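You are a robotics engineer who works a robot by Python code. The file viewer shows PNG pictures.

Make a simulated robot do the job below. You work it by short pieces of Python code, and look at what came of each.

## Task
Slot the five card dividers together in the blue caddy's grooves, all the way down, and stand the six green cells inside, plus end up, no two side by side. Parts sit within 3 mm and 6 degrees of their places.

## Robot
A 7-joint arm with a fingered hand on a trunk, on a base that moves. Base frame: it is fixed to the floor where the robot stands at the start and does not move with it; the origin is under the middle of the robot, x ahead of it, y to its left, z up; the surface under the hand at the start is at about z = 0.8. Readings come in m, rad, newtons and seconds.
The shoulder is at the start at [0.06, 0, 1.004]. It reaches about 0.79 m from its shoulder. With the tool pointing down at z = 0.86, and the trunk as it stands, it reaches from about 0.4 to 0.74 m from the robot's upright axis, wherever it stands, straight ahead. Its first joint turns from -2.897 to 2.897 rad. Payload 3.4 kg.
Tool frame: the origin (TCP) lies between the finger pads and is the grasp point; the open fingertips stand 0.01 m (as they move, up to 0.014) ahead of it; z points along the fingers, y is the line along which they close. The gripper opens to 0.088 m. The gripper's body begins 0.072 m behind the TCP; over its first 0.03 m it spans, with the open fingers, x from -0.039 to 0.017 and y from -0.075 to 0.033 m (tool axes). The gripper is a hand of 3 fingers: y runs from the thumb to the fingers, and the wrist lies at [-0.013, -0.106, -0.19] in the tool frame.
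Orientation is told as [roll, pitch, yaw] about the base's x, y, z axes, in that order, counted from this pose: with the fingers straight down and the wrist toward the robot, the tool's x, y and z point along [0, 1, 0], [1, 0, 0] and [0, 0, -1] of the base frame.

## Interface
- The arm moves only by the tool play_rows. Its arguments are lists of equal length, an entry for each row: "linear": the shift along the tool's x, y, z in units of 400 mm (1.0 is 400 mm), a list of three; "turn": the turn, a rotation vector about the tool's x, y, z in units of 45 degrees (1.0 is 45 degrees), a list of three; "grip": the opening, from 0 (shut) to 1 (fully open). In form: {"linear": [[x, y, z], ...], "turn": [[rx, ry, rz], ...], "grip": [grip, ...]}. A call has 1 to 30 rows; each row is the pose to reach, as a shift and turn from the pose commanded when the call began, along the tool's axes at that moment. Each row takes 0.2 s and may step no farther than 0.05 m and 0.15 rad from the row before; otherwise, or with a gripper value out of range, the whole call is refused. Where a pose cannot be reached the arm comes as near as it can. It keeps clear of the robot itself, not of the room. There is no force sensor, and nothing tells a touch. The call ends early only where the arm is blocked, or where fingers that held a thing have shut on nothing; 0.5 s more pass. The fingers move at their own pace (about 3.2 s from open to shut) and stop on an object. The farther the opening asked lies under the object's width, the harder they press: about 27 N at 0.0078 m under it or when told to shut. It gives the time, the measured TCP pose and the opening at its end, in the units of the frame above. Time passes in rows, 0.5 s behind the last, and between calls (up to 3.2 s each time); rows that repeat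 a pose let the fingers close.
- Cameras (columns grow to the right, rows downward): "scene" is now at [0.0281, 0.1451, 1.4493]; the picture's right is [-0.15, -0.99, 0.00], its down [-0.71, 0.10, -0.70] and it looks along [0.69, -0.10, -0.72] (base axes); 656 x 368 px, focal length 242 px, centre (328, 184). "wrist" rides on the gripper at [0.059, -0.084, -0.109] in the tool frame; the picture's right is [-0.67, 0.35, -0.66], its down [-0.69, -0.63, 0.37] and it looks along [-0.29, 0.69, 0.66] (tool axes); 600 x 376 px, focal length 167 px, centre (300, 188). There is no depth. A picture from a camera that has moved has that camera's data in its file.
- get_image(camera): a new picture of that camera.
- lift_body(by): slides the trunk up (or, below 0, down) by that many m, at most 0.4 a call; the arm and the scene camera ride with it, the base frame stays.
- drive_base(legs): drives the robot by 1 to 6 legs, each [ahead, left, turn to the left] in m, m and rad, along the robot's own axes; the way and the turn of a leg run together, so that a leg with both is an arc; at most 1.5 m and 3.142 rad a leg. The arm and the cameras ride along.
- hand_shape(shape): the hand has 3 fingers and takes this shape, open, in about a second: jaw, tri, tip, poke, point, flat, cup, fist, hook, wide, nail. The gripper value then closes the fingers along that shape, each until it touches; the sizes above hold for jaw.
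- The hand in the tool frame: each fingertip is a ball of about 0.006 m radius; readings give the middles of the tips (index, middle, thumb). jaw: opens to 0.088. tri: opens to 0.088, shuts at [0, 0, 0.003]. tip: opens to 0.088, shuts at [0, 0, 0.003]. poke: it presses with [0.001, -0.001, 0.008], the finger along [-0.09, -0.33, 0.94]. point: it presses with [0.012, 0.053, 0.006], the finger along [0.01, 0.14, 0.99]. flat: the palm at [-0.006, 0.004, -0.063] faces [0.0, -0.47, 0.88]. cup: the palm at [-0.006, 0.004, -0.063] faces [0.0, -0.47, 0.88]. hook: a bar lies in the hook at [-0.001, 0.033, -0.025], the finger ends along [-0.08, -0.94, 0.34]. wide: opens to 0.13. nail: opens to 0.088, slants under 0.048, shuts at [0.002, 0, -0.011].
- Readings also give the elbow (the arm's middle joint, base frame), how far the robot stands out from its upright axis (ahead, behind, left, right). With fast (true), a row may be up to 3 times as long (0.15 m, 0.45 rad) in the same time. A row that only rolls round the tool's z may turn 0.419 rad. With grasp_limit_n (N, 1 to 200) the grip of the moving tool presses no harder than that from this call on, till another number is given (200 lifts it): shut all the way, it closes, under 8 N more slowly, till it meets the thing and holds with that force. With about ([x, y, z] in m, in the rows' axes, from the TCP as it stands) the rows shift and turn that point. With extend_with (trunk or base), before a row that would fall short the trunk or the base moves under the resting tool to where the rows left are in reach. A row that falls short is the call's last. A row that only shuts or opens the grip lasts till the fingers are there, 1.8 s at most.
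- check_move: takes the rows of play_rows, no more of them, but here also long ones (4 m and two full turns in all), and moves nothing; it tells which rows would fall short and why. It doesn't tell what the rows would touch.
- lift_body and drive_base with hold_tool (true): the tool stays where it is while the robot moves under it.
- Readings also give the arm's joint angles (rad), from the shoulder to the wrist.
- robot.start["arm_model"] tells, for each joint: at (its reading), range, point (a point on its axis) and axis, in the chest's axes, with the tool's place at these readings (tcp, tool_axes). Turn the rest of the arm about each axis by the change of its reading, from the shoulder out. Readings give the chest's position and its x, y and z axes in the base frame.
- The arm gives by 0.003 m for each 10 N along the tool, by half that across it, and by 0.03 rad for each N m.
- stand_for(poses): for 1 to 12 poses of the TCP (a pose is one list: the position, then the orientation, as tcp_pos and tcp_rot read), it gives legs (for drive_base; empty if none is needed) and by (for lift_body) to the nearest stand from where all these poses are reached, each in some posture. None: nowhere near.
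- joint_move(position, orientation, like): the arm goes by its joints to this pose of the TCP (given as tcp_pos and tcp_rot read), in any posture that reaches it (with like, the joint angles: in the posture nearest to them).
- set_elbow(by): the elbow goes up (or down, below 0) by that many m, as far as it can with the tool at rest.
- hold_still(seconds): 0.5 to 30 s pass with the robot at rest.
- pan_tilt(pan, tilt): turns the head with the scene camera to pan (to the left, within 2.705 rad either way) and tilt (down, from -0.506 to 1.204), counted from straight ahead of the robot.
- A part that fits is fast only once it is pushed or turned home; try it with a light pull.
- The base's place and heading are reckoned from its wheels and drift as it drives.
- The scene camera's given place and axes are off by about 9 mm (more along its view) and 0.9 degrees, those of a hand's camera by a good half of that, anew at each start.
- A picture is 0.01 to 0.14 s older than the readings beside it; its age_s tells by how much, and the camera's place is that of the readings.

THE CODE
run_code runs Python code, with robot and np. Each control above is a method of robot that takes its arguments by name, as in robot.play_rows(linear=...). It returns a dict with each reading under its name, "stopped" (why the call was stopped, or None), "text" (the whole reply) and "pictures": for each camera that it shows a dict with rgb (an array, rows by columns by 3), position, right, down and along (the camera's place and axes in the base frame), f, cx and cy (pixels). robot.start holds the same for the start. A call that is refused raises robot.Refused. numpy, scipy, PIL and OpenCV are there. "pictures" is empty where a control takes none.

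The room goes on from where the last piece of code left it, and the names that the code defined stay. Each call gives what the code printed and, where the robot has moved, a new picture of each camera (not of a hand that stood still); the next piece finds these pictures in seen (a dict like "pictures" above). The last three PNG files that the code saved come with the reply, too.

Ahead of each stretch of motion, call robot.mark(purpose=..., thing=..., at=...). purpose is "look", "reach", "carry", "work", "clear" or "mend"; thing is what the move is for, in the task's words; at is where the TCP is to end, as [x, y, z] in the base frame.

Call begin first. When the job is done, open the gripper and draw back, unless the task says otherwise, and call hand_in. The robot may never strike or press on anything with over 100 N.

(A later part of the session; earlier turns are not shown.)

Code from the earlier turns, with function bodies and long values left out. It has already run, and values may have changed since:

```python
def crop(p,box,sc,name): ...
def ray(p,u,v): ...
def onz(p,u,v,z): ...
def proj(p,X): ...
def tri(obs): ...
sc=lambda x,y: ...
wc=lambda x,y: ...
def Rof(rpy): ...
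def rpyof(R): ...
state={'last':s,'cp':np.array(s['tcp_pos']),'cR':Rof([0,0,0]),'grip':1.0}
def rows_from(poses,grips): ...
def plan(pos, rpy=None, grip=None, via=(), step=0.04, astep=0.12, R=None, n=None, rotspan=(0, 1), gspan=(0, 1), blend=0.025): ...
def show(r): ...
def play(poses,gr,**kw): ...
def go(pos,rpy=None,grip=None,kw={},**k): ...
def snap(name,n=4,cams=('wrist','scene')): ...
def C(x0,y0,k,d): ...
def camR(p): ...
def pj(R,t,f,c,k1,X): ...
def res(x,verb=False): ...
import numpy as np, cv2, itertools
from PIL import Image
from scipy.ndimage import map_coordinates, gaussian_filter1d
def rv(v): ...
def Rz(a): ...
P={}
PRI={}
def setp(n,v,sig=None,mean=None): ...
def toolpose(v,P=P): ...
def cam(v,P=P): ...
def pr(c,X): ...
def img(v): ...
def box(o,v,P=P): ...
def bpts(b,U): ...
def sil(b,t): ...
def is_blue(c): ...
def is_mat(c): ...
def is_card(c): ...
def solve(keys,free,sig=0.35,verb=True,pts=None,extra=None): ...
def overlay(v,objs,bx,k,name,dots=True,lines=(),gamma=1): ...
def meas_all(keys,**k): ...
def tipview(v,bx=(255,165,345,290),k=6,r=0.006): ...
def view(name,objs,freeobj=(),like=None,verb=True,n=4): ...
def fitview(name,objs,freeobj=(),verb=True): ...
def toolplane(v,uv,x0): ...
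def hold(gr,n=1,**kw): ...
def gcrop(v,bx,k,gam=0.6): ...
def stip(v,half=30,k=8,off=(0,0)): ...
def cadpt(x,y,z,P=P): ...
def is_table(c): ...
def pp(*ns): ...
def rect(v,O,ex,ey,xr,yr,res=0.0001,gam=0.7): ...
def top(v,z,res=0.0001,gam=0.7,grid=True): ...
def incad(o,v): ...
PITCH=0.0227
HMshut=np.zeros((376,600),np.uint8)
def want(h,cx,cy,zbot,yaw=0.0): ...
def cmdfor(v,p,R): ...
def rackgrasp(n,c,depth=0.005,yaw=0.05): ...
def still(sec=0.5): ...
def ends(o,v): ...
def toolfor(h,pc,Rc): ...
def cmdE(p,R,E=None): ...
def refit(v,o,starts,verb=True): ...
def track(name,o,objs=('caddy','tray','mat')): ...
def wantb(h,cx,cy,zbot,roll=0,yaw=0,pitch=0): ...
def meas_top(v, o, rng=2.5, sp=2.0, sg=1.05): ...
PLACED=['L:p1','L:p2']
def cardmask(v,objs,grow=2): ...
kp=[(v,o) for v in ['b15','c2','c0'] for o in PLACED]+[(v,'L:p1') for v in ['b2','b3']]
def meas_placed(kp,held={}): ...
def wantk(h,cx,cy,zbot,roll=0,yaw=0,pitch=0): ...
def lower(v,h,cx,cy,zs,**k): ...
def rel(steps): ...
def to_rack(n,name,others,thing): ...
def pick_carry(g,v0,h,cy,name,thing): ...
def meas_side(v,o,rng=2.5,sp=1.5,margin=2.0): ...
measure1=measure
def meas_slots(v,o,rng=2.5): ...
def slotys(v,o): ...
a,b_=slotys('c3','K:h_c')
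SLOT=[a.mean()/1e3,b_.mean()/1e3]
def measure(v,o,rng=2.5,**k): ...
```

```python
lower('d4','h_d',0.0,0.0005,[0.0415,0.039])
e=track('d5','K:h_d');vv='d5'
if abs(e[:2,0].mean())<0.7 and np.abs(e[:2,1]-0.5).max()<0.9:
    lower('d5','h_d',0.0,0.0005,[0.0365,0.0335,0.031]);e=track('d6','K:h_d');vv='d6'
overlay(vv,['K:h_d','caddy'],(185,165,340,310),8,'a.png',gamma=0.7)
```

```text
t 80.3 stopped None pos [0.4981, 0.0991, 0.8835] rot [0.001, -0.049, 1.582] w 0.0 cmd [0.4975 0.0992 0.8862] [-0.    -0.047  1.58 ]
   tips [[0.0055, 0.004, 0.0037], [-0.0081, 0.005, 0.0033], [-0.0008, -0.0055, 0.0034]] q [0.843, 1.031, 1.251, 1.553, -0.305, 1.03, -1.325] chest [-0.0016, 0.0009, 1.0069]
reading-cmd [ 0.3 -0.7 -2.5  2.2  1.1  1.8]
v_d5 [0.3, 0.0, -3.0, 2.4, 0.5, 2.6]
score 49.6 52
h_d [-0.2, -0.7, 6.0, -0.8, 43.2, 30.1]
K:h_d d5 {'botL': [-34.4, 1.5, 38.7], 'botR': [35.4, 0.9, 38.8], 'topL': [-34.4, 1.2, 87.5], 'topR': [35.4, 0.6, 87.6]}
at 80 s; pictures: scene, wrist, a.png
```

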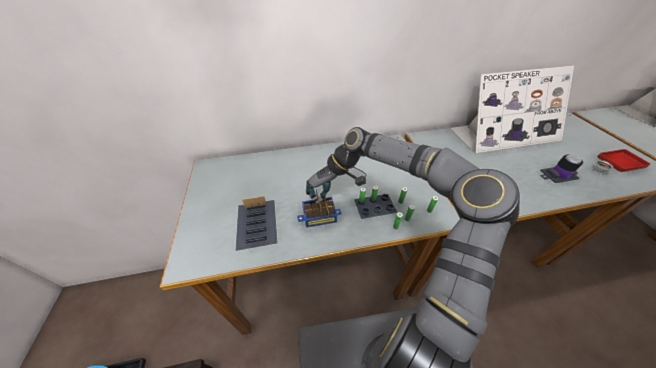

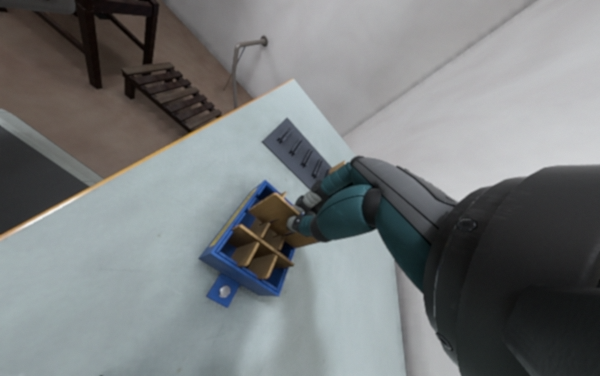

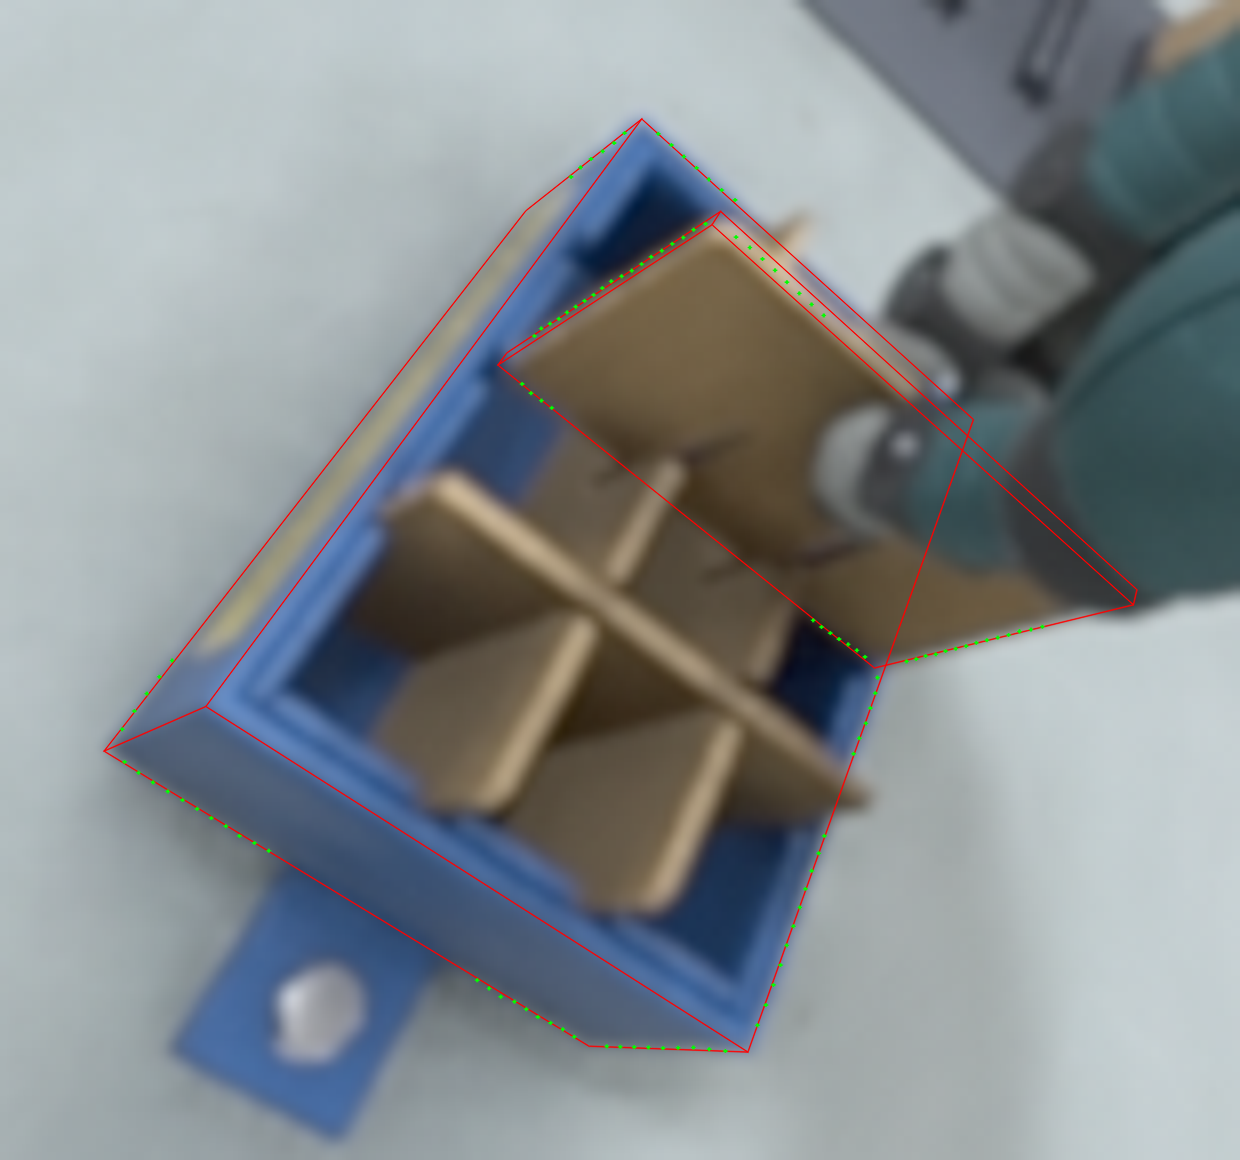

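```python
rel([(-0.25,-0.5,-2),(-0.3,-0.6,-5),(-0.3,-0.6,-8)])
e=track('d6','K:h_d')
overlay('d6',['K:h_d','caddy'],(185,160,340,310),8,'a.png',gamma=0.7)
```

```text
t 81.2 stopped None pos [0.4978, 0.0982, 0.8765] rot [0.001, -0.049, 1.582] w 0.0 cmd [0.4972 0.0986 0.8782] [-0.    -0.047  1.58 ]
   tips [[0.0055, 0.004, 0.0037], [-0.0081, 0.005, 0.0033], [-0.0008, -0.0055, 0.0034]] q [0.843, 1.042, 1.239, 1.56, -0.311, 1.018, -1.332] chest [-0.0016, 0.0009, 1.0069]
reading-cmd [ 0.2 -1.5 -1.7  2.2  1.1  1.8]
v_d6 [0.1, -0.4, -2.7, 2.4, 1.9, 3.5]
score 32.7 38
h_d [0.2, -0.7, 5.8, -7.6, 32.7, 15.5]
K:h_d d6 {'botL': [-34.5, 1.9, 30.6], 'botR': [35.2, 0.4, 31.0], 'topL': [-34.9, 1.1, 79.4], 'topR': [34.9, -0.4, 79.8]}
at 81 s; pictures: scene, wrist, a.png
```

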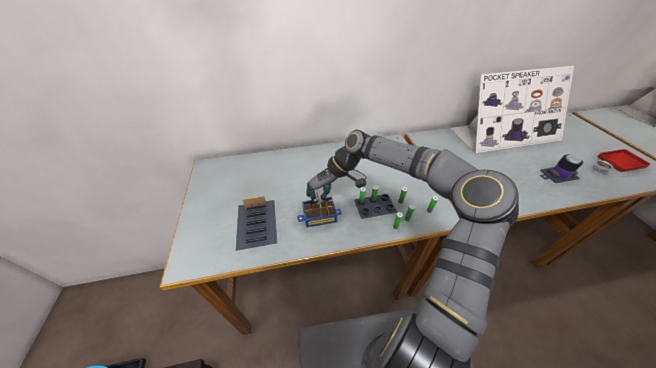

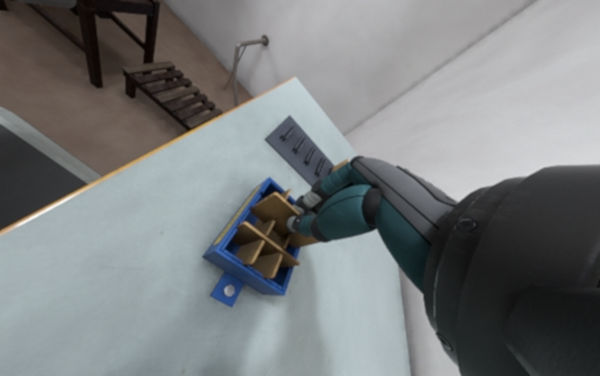

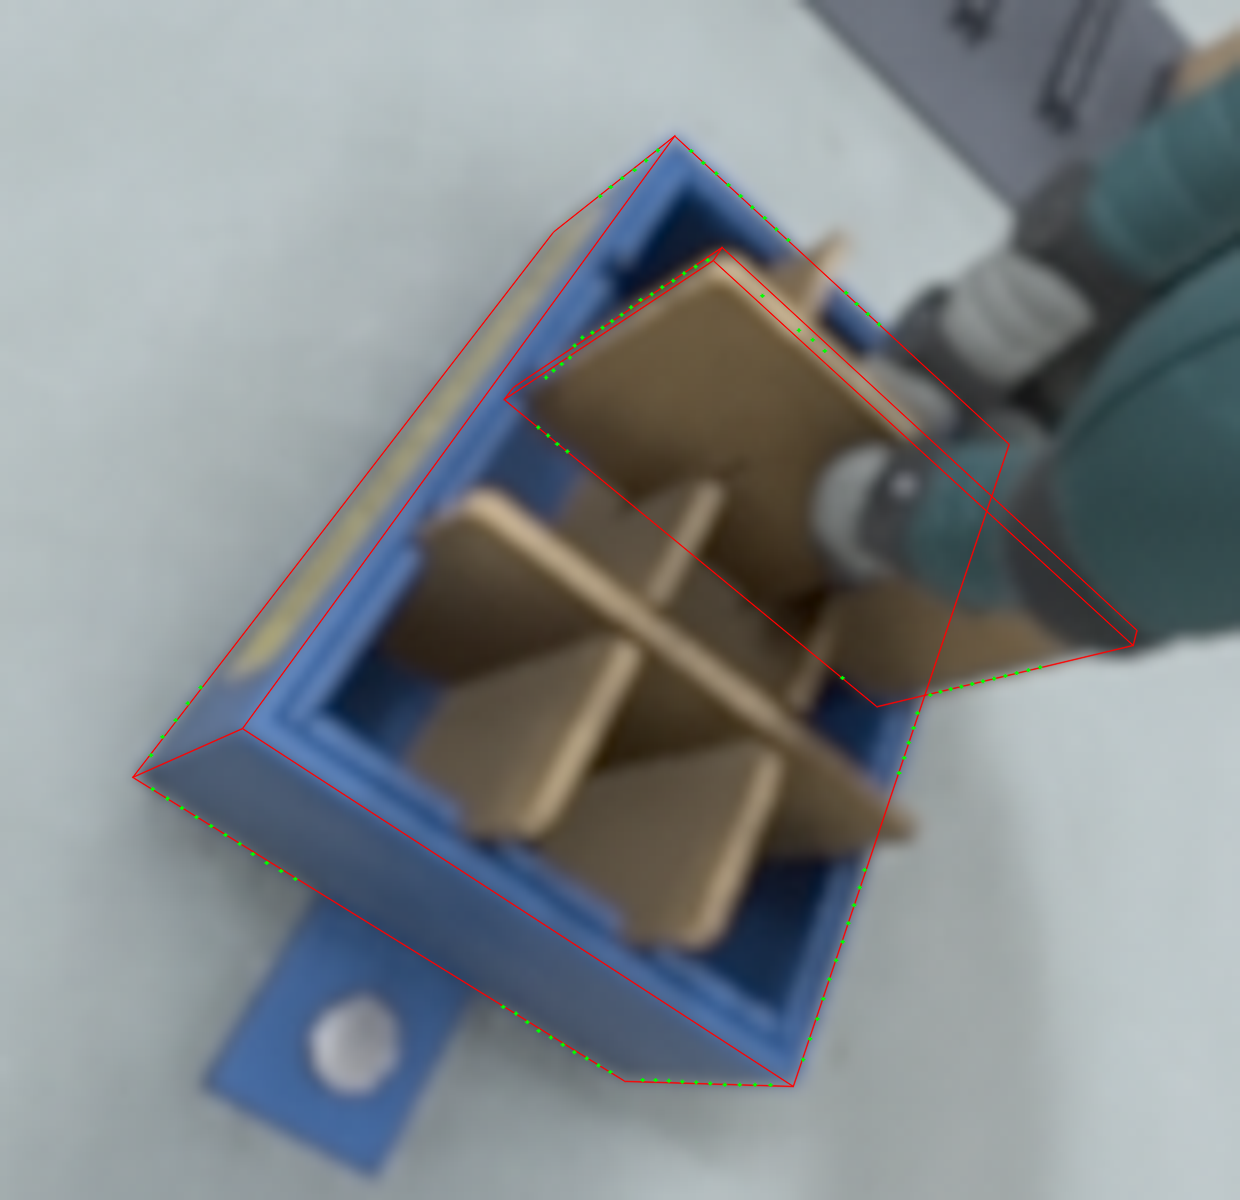

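```python
r=rel([(-0.1,0,-3),(-0.1,0,-6),(-0.1,0,-9),(-0.1,0,-12)])
view('d7',['caddy','tray','mat'],verb=False);pp('v_d7');vv='d7'
if P['v_d7'][2]<-0.0008:
    robot.mark(purpose='clear',thing='second short card divider',at=state['cp'].tolist())
    hold(0.08,1);view('d8',['caddy','tray','mat'],verb=False);vv='d8'
overlay(vv,['K:p3','K:p4','caddy'],(185,150,340,310),7,'a.png',gamma=0.7)
```

```text
t 82.3 stopped None pos [0.4971, 0.0974, 0.8658] rot [0.001, -0.049, 1.582] w 0.0 cmd [0.4971 0.0986 0.8662] [-0.    -0.047  1.58 ]
   tips [[0.0055, 0.004, 0.0037], [-0.0081, 0.005, 0.0033], [-0.0008, -0.0055, 0.0034]] q [0.841, 1.058, 1.225, 1.573, -0.319, 0.995, -1.342] chest [-0.0016, 0.001, 1.0069]
reading-cmd [-0.5 -1.8 -1.3  2.2  1.1  1.8]
v_d7 [-0.6, -0.7, -1.8, 3.3, 1.5, 3.1]
t 83.4 stopped None pos [0.4971, 0.0972, 0.8658] rot [0.001, -0.049, 1.582] w 0.0052 cmd [0.4971 0.0986 0.8662] [-0.    -0.047  1.58 ]
   tips [[0.0047, 0.0091, 0.0041], [-0.0093, 0.0097, 0.0023], [0.0007, -0.0109, 0.0032]] q [0.843, 1.058, 1.225, 1.574, -0.319, 0.995, -1.342] chest [-0.0016, 0.0009, 1.0069]
reading-cmd [-0.6 -2.  -1.3  2.2  1.1  1.8]
at 83 s; pictures: scene, wrist, a.png
```

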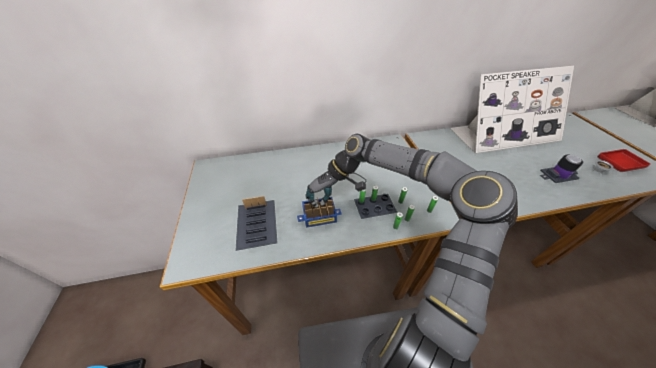

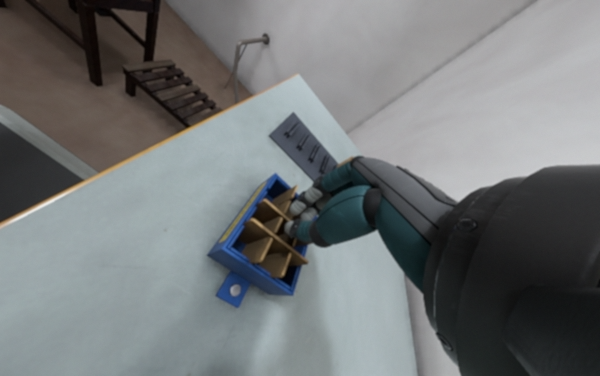

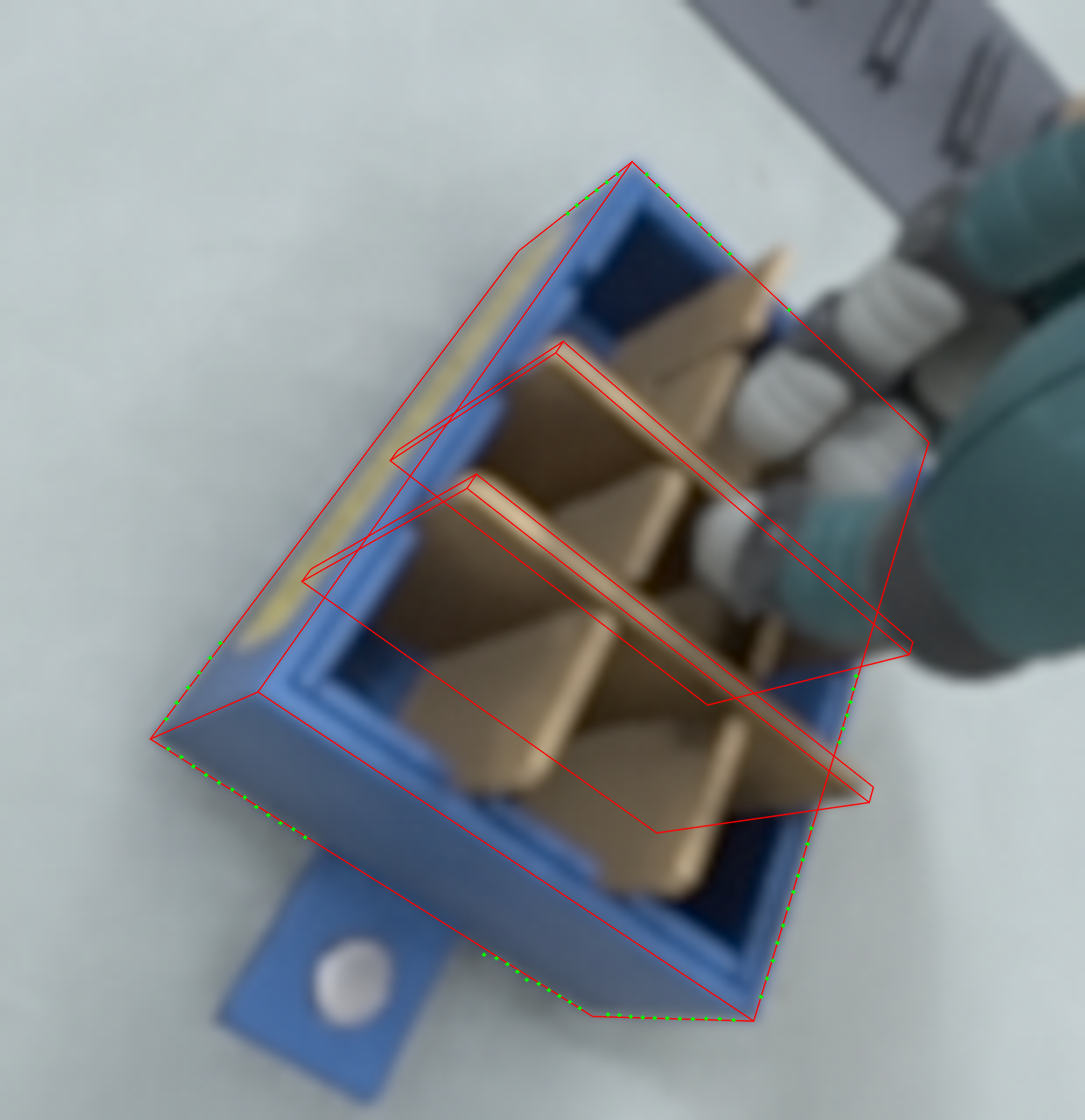

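```python
PLACED.append('K:p4')
g=to_rack('r5','e0',[],'third short card divider')
import shutil;shutil.copy('a.png','b.png')
assert np.linalg.norm((toolpose('e0')[0]-g)[:2])<0.003
HK=np.array([-0.5,-1.0,5.6,-8,60,5])*1e-3
pick_carry(g,'e0','h_e',PITCH+0.0008,'e2','third short card divider')
```

```text
t 87.3 stopped None pos [0.5631, 0.3032, 0.8689] rot [0.0, 0.001, 0.046] w 0.0112 cmd [0.562  0.3034 0.87  ] [0.   0.   0.05]
   tips [[0.0051, 0.0131, 0.0038], [-0.0083, 0.0126, 0.0027], [-0.0009, -0.0126, 0.0033]] q [-0.62, 0.737, 0.003, 1.333, -0.623, 0.599, 1.011] chest [-0.0017, 0.0013, 1.0071]
reading-cmd [ 0.8 -0.4 -1.2 -0.   1.  -4. ]
   e0 mat 140 mean 0.02 rms 0.11;   e0 caddy 43 mean 0.04 rms 0.09;   e0 K:r5 28 mean 0.06 rms 0.36;cost 13.5 it 1
v_e0 [ 0.7 -0.9 -1.6  1.8 -0.8 -3.1] +- [0.1 0.1 0.1 0.9 1.2 0.5]
[0.56269537 0.30258171 0.86842283] [0.56227509 0.30243724 0.84751547]
t 88.2 stopped None pos [0.5626, 0.3028, 0.848] rot [0.0, 0.001, 0.046] w 0.0112 cmd [0.5617 0.3035 0.8492] [0.    0.    0.051]
   tips [[0.0051, 0.0131, 0.0038], [-0.0083, 0.0126, 0.0027], [-0.0009, -0.0126, 0.0033]] q [-0.635, 0.77, -0.023, 1.349, -0.641, 0.553, 1.049] chest [-0.0016, 0.0014, 1.0071]
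t 89.3 stopped None pos [0.5627, 0.3029, 0.8479] rot [0.0, 0.001, 0.046] w 0.0 cmd [0.5617 0.3035 0.8492] [0.    0.    0.051]
   tips [[0.0053, 0.0035, 0.0039], [-0.0097, 0.0053, 0.0029], [-0.0003, -0.007, 0.0027]] q [-0.637, 0.771, -0.023, 1.349, -0.641, 0.553, 1.049] chest [-0.0016, 0.0014, 1.0071]
t 93.7 stopped None pos [0.497, 0.1209, 0.9036] rot [0.005, -0.059, 1.614] w 0.0 cmd [0.4957 0.122  0.9059] [ 0.008 -0.06   1.615]
   tips [[0.0042, 0.0017, 0.0032], [-0.0093, 0.0062, 0.0033], [-0.0002, -0.0069, 0.0031]] q [0.764, 0.951, 1.201, 1.515, -0.187, 1.056, -1.358] chest [-0.0016, 0.001, 1.0071]
reading-cmd [ 1.  -1.5 -1.7 -0.8 -3.2 -1.5]
   e2 caddy 62 mean 0.02 rms 0.15;   e2 mat 78 mean 0.04 rms 0.06;cost 8.8 it 1
v_e2 [ 0.8 -0.9 -2.2 -0.5 -0.5 -0.2] +- [0.1 0.1 0.2 0.8 1.2 0.7]
score 37.9 55
h_e [-1.7, -2.1, 5.5, 38.1, 8.2, 209.9]
K:h_e e2 {'botL': [-34.5, 16.5, 59.9], 'botR': [33.8, 30.8, 57.5], 'topL': [-32.3, 14.2, 108.6], 'topR': [35.9, 28.5, 106.2]}
at 94 s; pictures: scene, wrist, b.png, a.png
```

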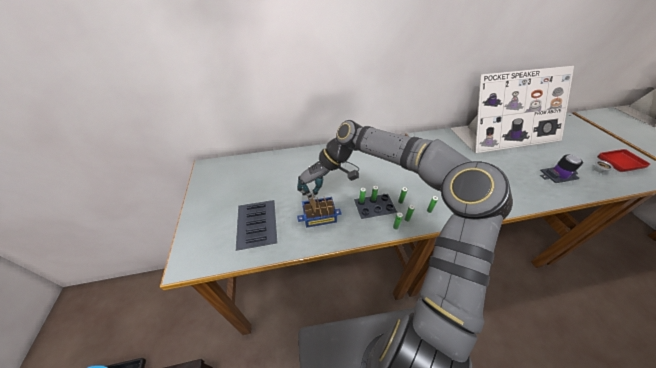

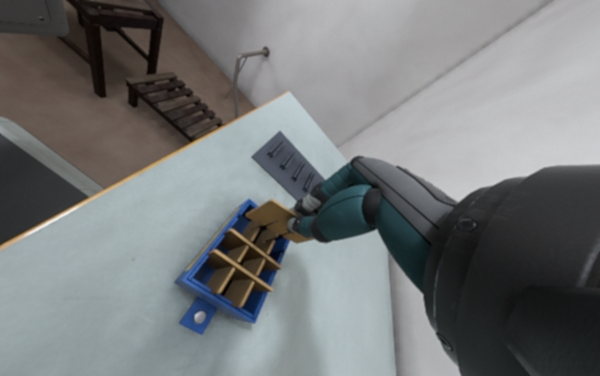

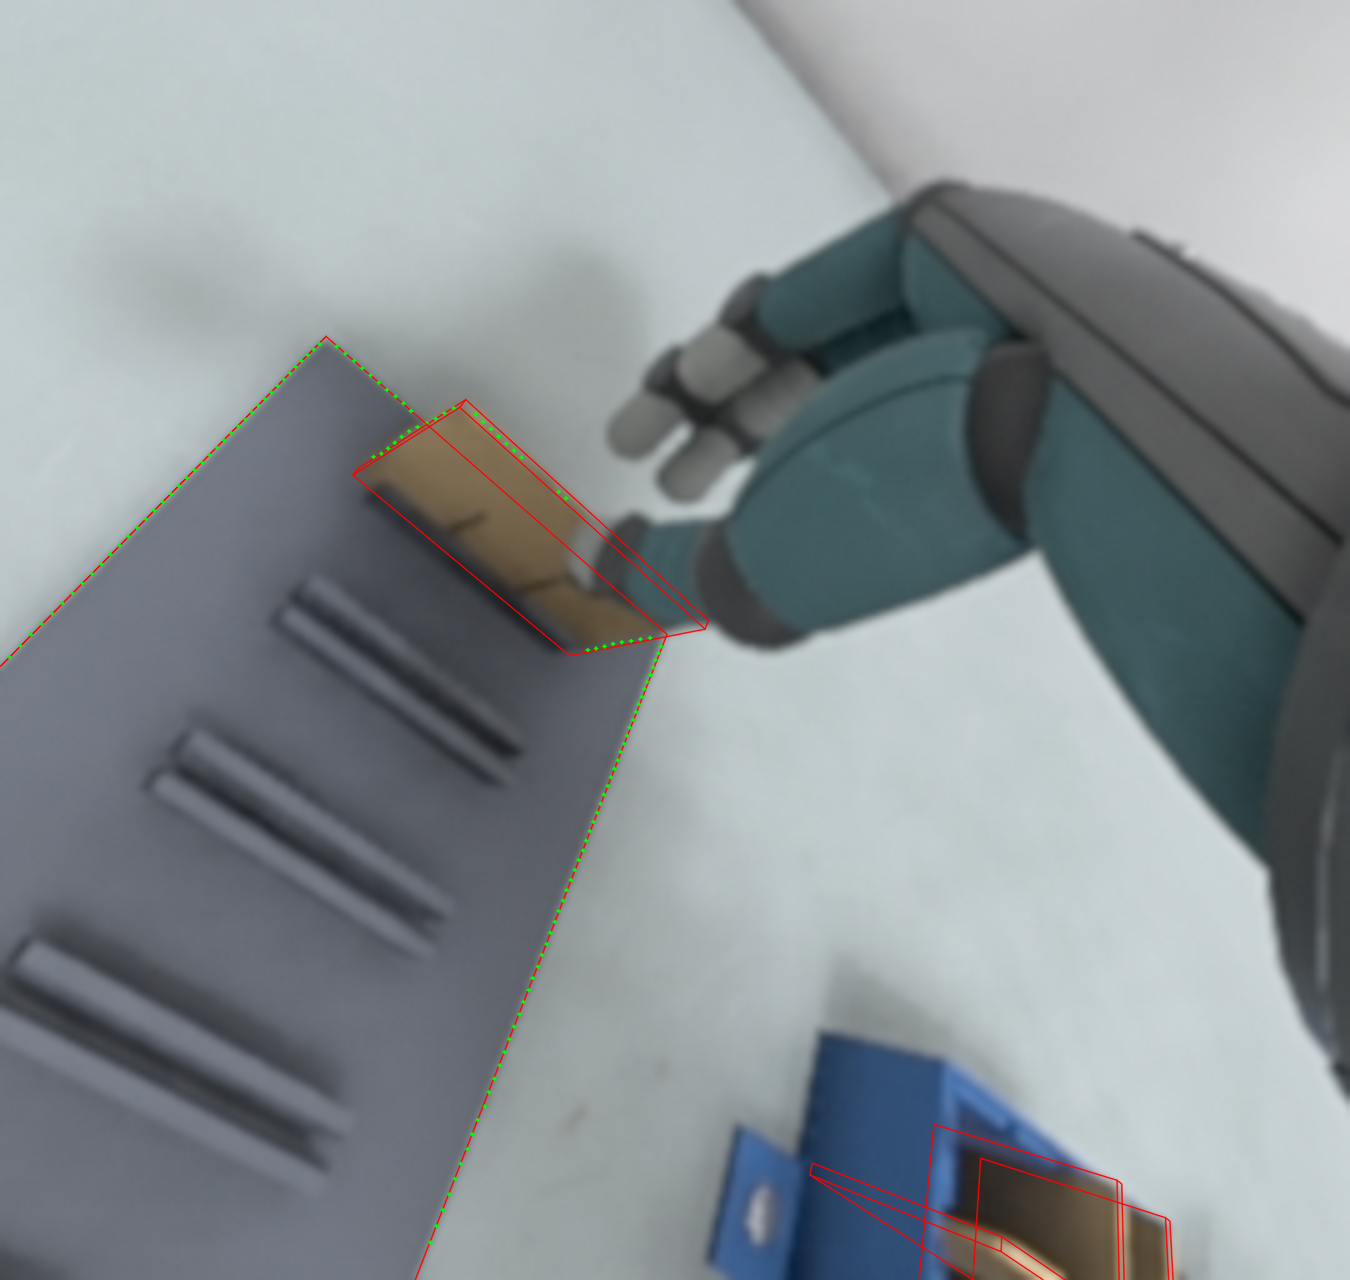

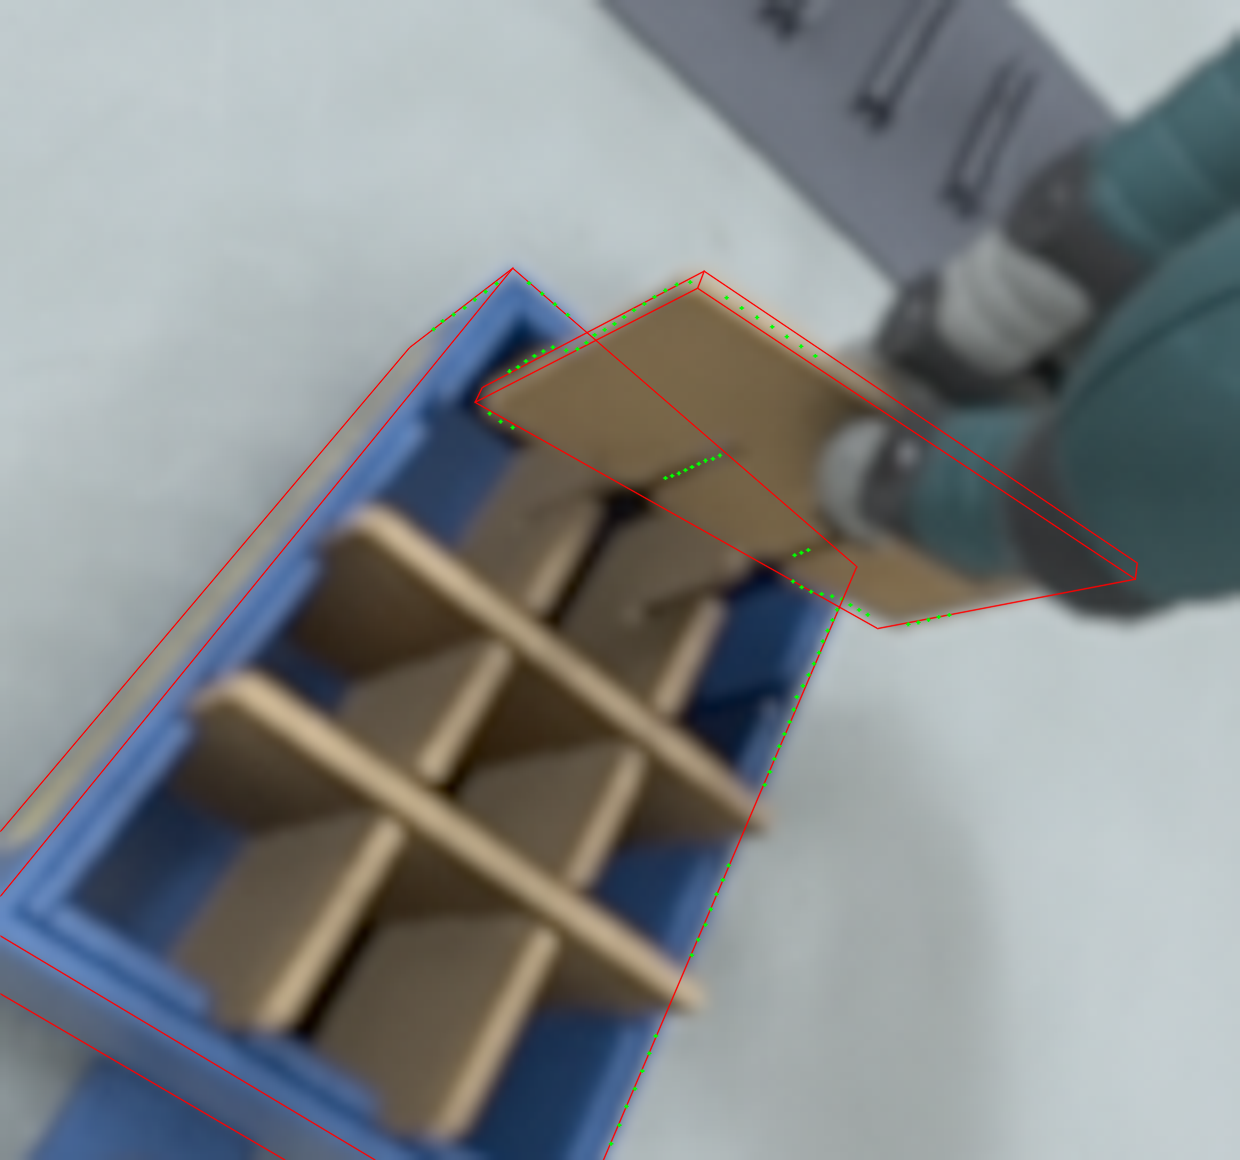

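```python
PRI['h_e']=(np.array([-1.8,-1.5,5.3,10,10,220])*1e-3,np.array([0.001,0.003,0.001,0.1,0.1,0.15]))
refit('e2','K:h_e',[P['h_e']+[0,0,0,a,b,c] for a in(-0.03,0) for b in(-0.03,0.02) for c in (0,0.04)])
p,R=cmdfor('e2',*wantk('h_e',0.0,PITCH+0.0005,0.0548))
go(p,R=R,n=4)
e=track('e3','K:h_e',('caddy','mat'))
overlay('e3',['K:h_e','caddy'],(175,170,340,330),7,'a.png',gamma=0.7)
Image.fromarray(gcrop('S:e3',(290,170,345,230),16,0.7)).save('b.png')
```

```text
score 39.4 55
h_e [-2.1, -1.9, 6.1, 40.8, 9.2, 214.7]
K:h_e e2 {'botL': [-34.8, 15.9, 60.6], 'botR': [33.4, 30.6, 58.0], 'topL': [-32.5, 13.6, 109.2], 'topR': [35.7, 28.3, 106.7]}
t 95.2 stopped None pos [0.4958, 0.124, 0.9005] rot [-0.036, -0.018, 1.408] w 0.0 cmd [0.4948 0.1242 0.9013] [-0.039 -0.014  1.406]
   tips [[0.0042, 0.0017, 0.0032], [-0.0103, 0.0065, 0.0028], [-0.0008, -0.0063, 0.0034]] q [0.829, 0.824, 1.19, 1.691, -0.168, 0.82, -1.208] chest [-0.0017, 0.001, 1.0071]
reading-cmd [ 1.  -1.  -1.9  4.5  2.1  1.8]
v_e3 [0.4, -0.9, -2.3, 7.1, 2.5, 1.4]
score 40.3 50
h_e [-1.3, -2.6, 5.5, 17.9, -5.7, 179.8]
K:h_e e3 {'botL': [-33.3, 26.0, 53.5], 'botR': [36.5, 23.6, 55.0], 'topL': [-34.3, 25.0, 102.3], 'topR': [35.4, 22.6, 103.7]}
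at 95 s; pictures: scene, wrist, a.png, b.png
```

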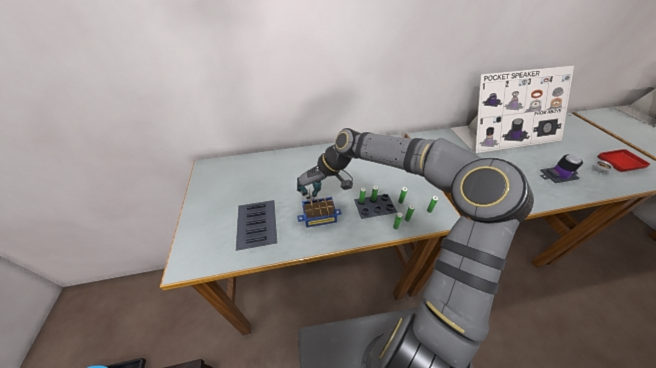

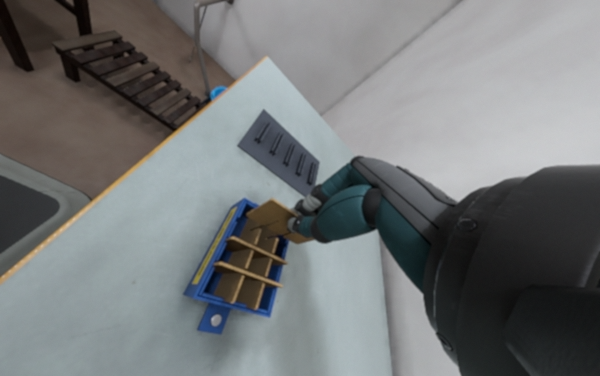

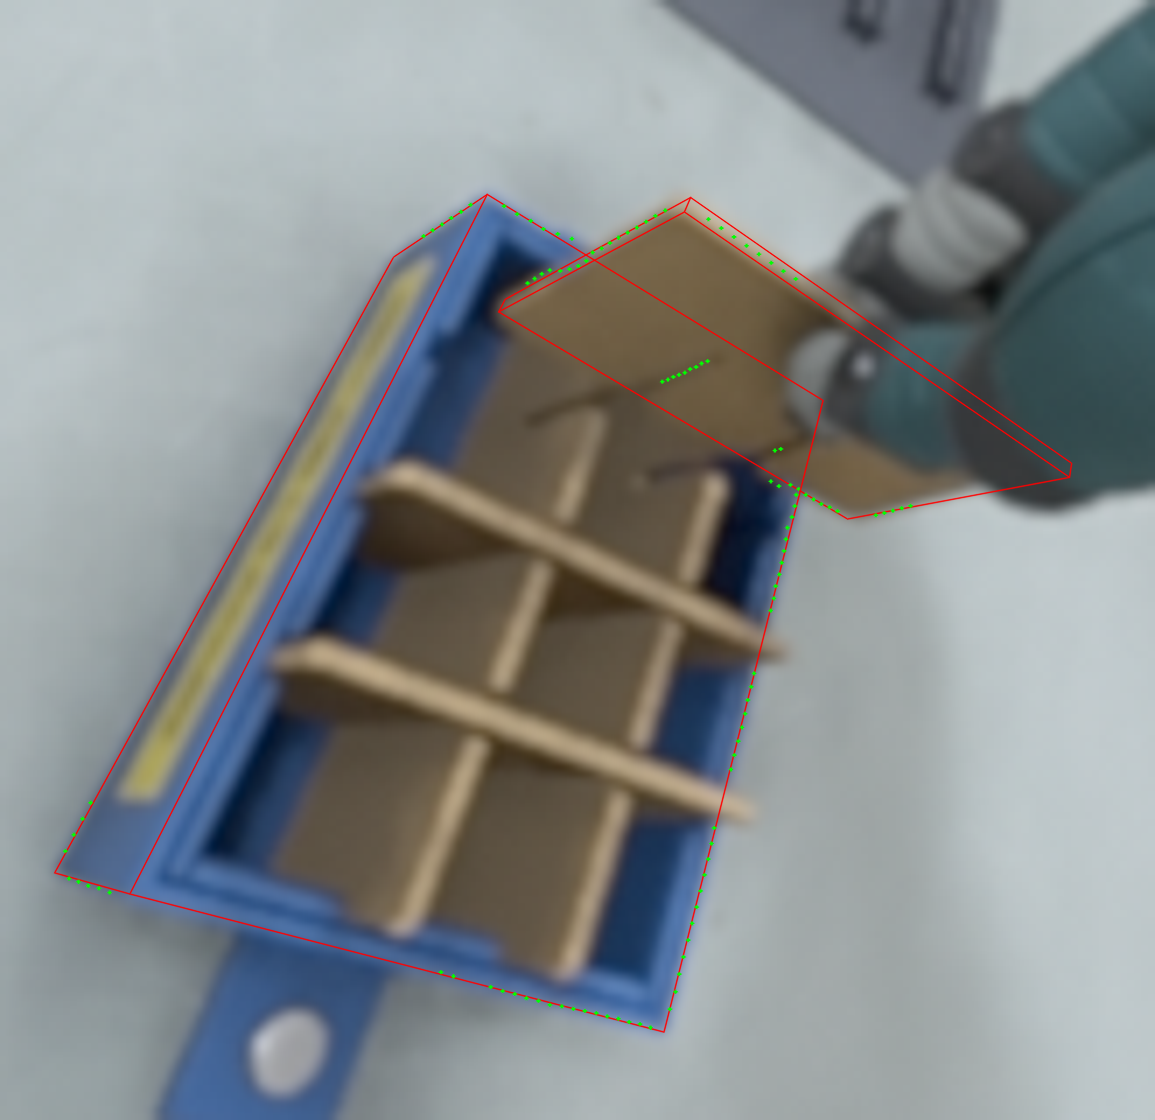

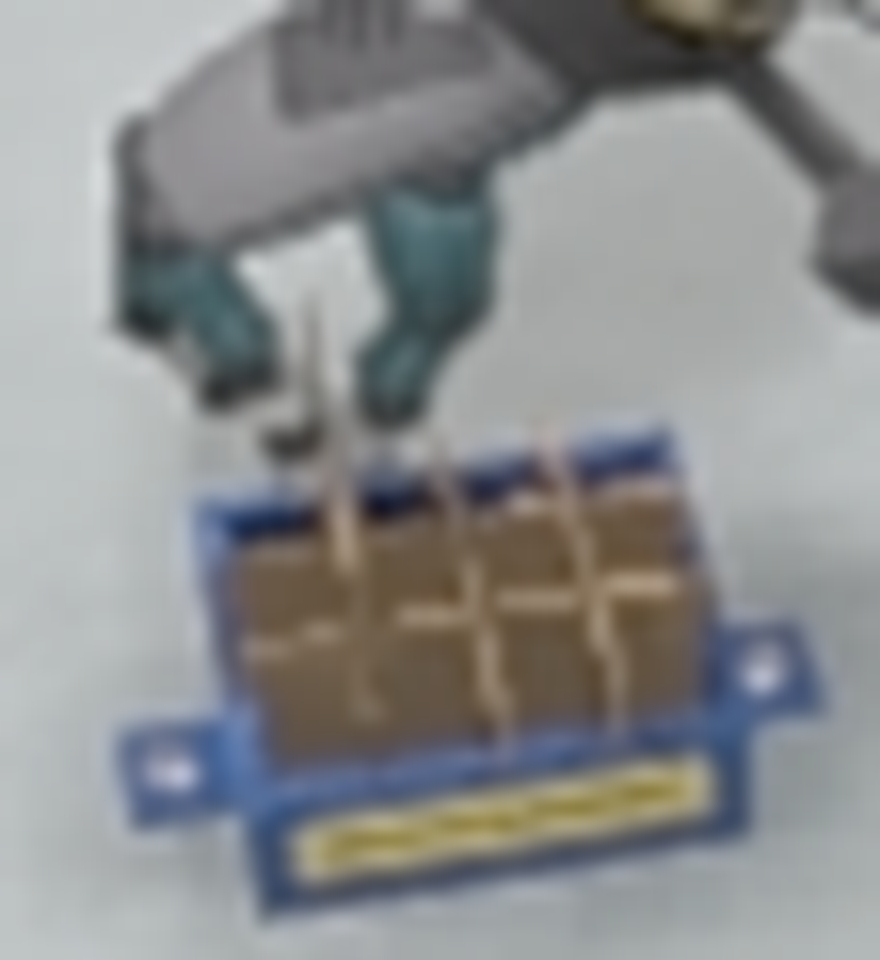

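```python
kq=[(v,o) for v in ['d8','e2','e3'] for o in PLACED]+[('d0',o) for o in PLACED[:3]]+[('d2',o) for o in PLACED[:3]]
held={'e2':'K:h_e','e3':'K:h_e','d2':'K:h_d'}
kv=[(v,o) for v in ['d8','e2','e3','d0','d2'] for o in ['caddy','mat']]
for it in range(2):
    meas_placed(kq,held);meas_all(kv,rng=1.5);solve(kq+kv+kp,['p1','p2','p3','p4','v_d8','v_e2','v_e3','v_d0','v_d2'],verb=False,pts=[],extra=[])
for o in PLACED: incad(o,'e3')
pp('v_e2','v_e3')
def fit_scene(v):
    k='S:'+v;ks=[(k,o) for o in ['caddy','tray','mat']];keep=(P['scam'].copy(),PRI['scam'])
    PRI['scam']=(P['scam'].copy(),np.array([.003,.003,.003,.005,.005,.005]))
    for it in range(3): meas_all(ks,rng=2);solve(ks,['scam'],verb=False,pts=[],extra=[])
    c=cam(k);P['scam'],PRI['scam']=keep;return c
def scene_rect(v,c,z,res=0.0002,xr=(-0.05,0.085)):
    R=Rz(P['cad'][2]);xs=np.arange(-.055,.055,res)+res/2;ys=np.arange(-xr[1],-xr[0],res)+res/2
    X=cadpt(0,0,z)-xs[None,:,None]*R[:,1]-ys[:,None,None]*R[:,0];U=(pr(c,X)-.5).astype(np.float32)
    im=np.clip(cv2.remap(img('S:'+v),U[...,0],U[...,1],cv2.INTER_CUBIC),0,255).astype(np.uint8)
    def T(Xw):
        d=Xw-c[1];Y=c[1]+d*(cadpt(0,0,z)[2]-c[1][2])/d[2];q=(Y-cadpt(0,0,z))@R;return (int(round((.055-q[1])/res)),int(round((xr[1]-q[0])/res)))
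    return im,T
def scene_check(v,objs):
    c=fit_scene(v);im,T=scene_rect(v,c,0.052);im2=im.copy()
    for o in objs:
        b=box(o,v);pts=[T(bpts(b,np.array(U))) for U in[(.5,0,0),(.5,0,1),(.5,1,1),(.5,1,0)]]
        cv2.polylines(im2,[np.array(pts)],False,(255,0,0),1)
    return np.hstack([im,im2])
solve([('e2','K:h_e'),('e3','K:h_e')],['h_e'],pts=[],extra=[]);incad('K:h_e','e3')
refit('e3','K:h_e',[P['h_e'].copy()])
Image.fromarray(scene_check('e3',['K:h_e','K:p3','K:p4'])).resize((1650,1012),Image.BICUBIC).save('b.png')
overlay('e3',['K:h_e'],(230,185,330,260),13,'a.png',gamma=0.7)
Image.fromarray(np.vstack([gcrop(v,(235,190,325,250),10,0.7) for v in['e2','e3']])).save('c.png')
```

```text
L:p1 e3 {'botL': [-11.2, 46.6, 3.1], 'botR': [-11.1, -45.9, 2.9], 'topL': [-11.3, 46.5, 51.8], 'topR': [-11.2, -46.0, 51.7]}
L:p2 e3 {'botL': [12.1, 46.0, 2.7], 'botR': [12.0, -46.5, 2.7], 'topL': [11.7, 46.0, 51.4], 'topR': [11.7, -46.5, 51.4]}
K:p3 e3 {'botL': [-36.1, -22.7, 4.3], 'botR': [33.7, -22.1, 3.0], 'topL': [-35.2, -23.0, 53.0], 'topR': [34.6, -22.4, 51.8]}
K:p4 e3 {'botL': [-35.4, 0.1, 3.5], 'botR': [34.4, -0.1, 4.0], 'topL': [-35.7, -0.1, 52.3], 'topR': [34.0, -0.3, 52.8]}
v_e2 [0.8, -0.8, -2.2, -0.8, -0.6, -0.2]
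v_e3 [0.6, -0.8, -2.3, 7.1, 3.1, 1.8]
   e2 K:h_e 55 mean 0.09 rms 0.49;   e3 K:h_e 50 mean -0.08 rms 0.40;cost 22.4 it 10
h_e [ -1.8  -2.2   6.3  34.6   3.8 203.7] +- [0.4 0.3 0.7 5.  5.5 6.3]
K:h_e e3 {'botL': [-34.6, 24.4, 54.7], 'botR': [35.2, 23.8, 55.0], 'topL': [-34.7, 23.8, 103.5], 'topR': [35.0, 23.1, 103.7]}
score 40.0 50
h_e [-1.3, -2.6, 5.5, 17.8, -6.3, 179.4]
K:h_e e3 {'botL': [-33.2, 26.0, 53.5], 'botR': [36.6, 23.7, 54.9], 'topL': [-34.2, 25.0, 102.2], 'topR': [35.5, 22.7, 103.6]}
at 95 s; pictures: b.png, a.png, c.png
```

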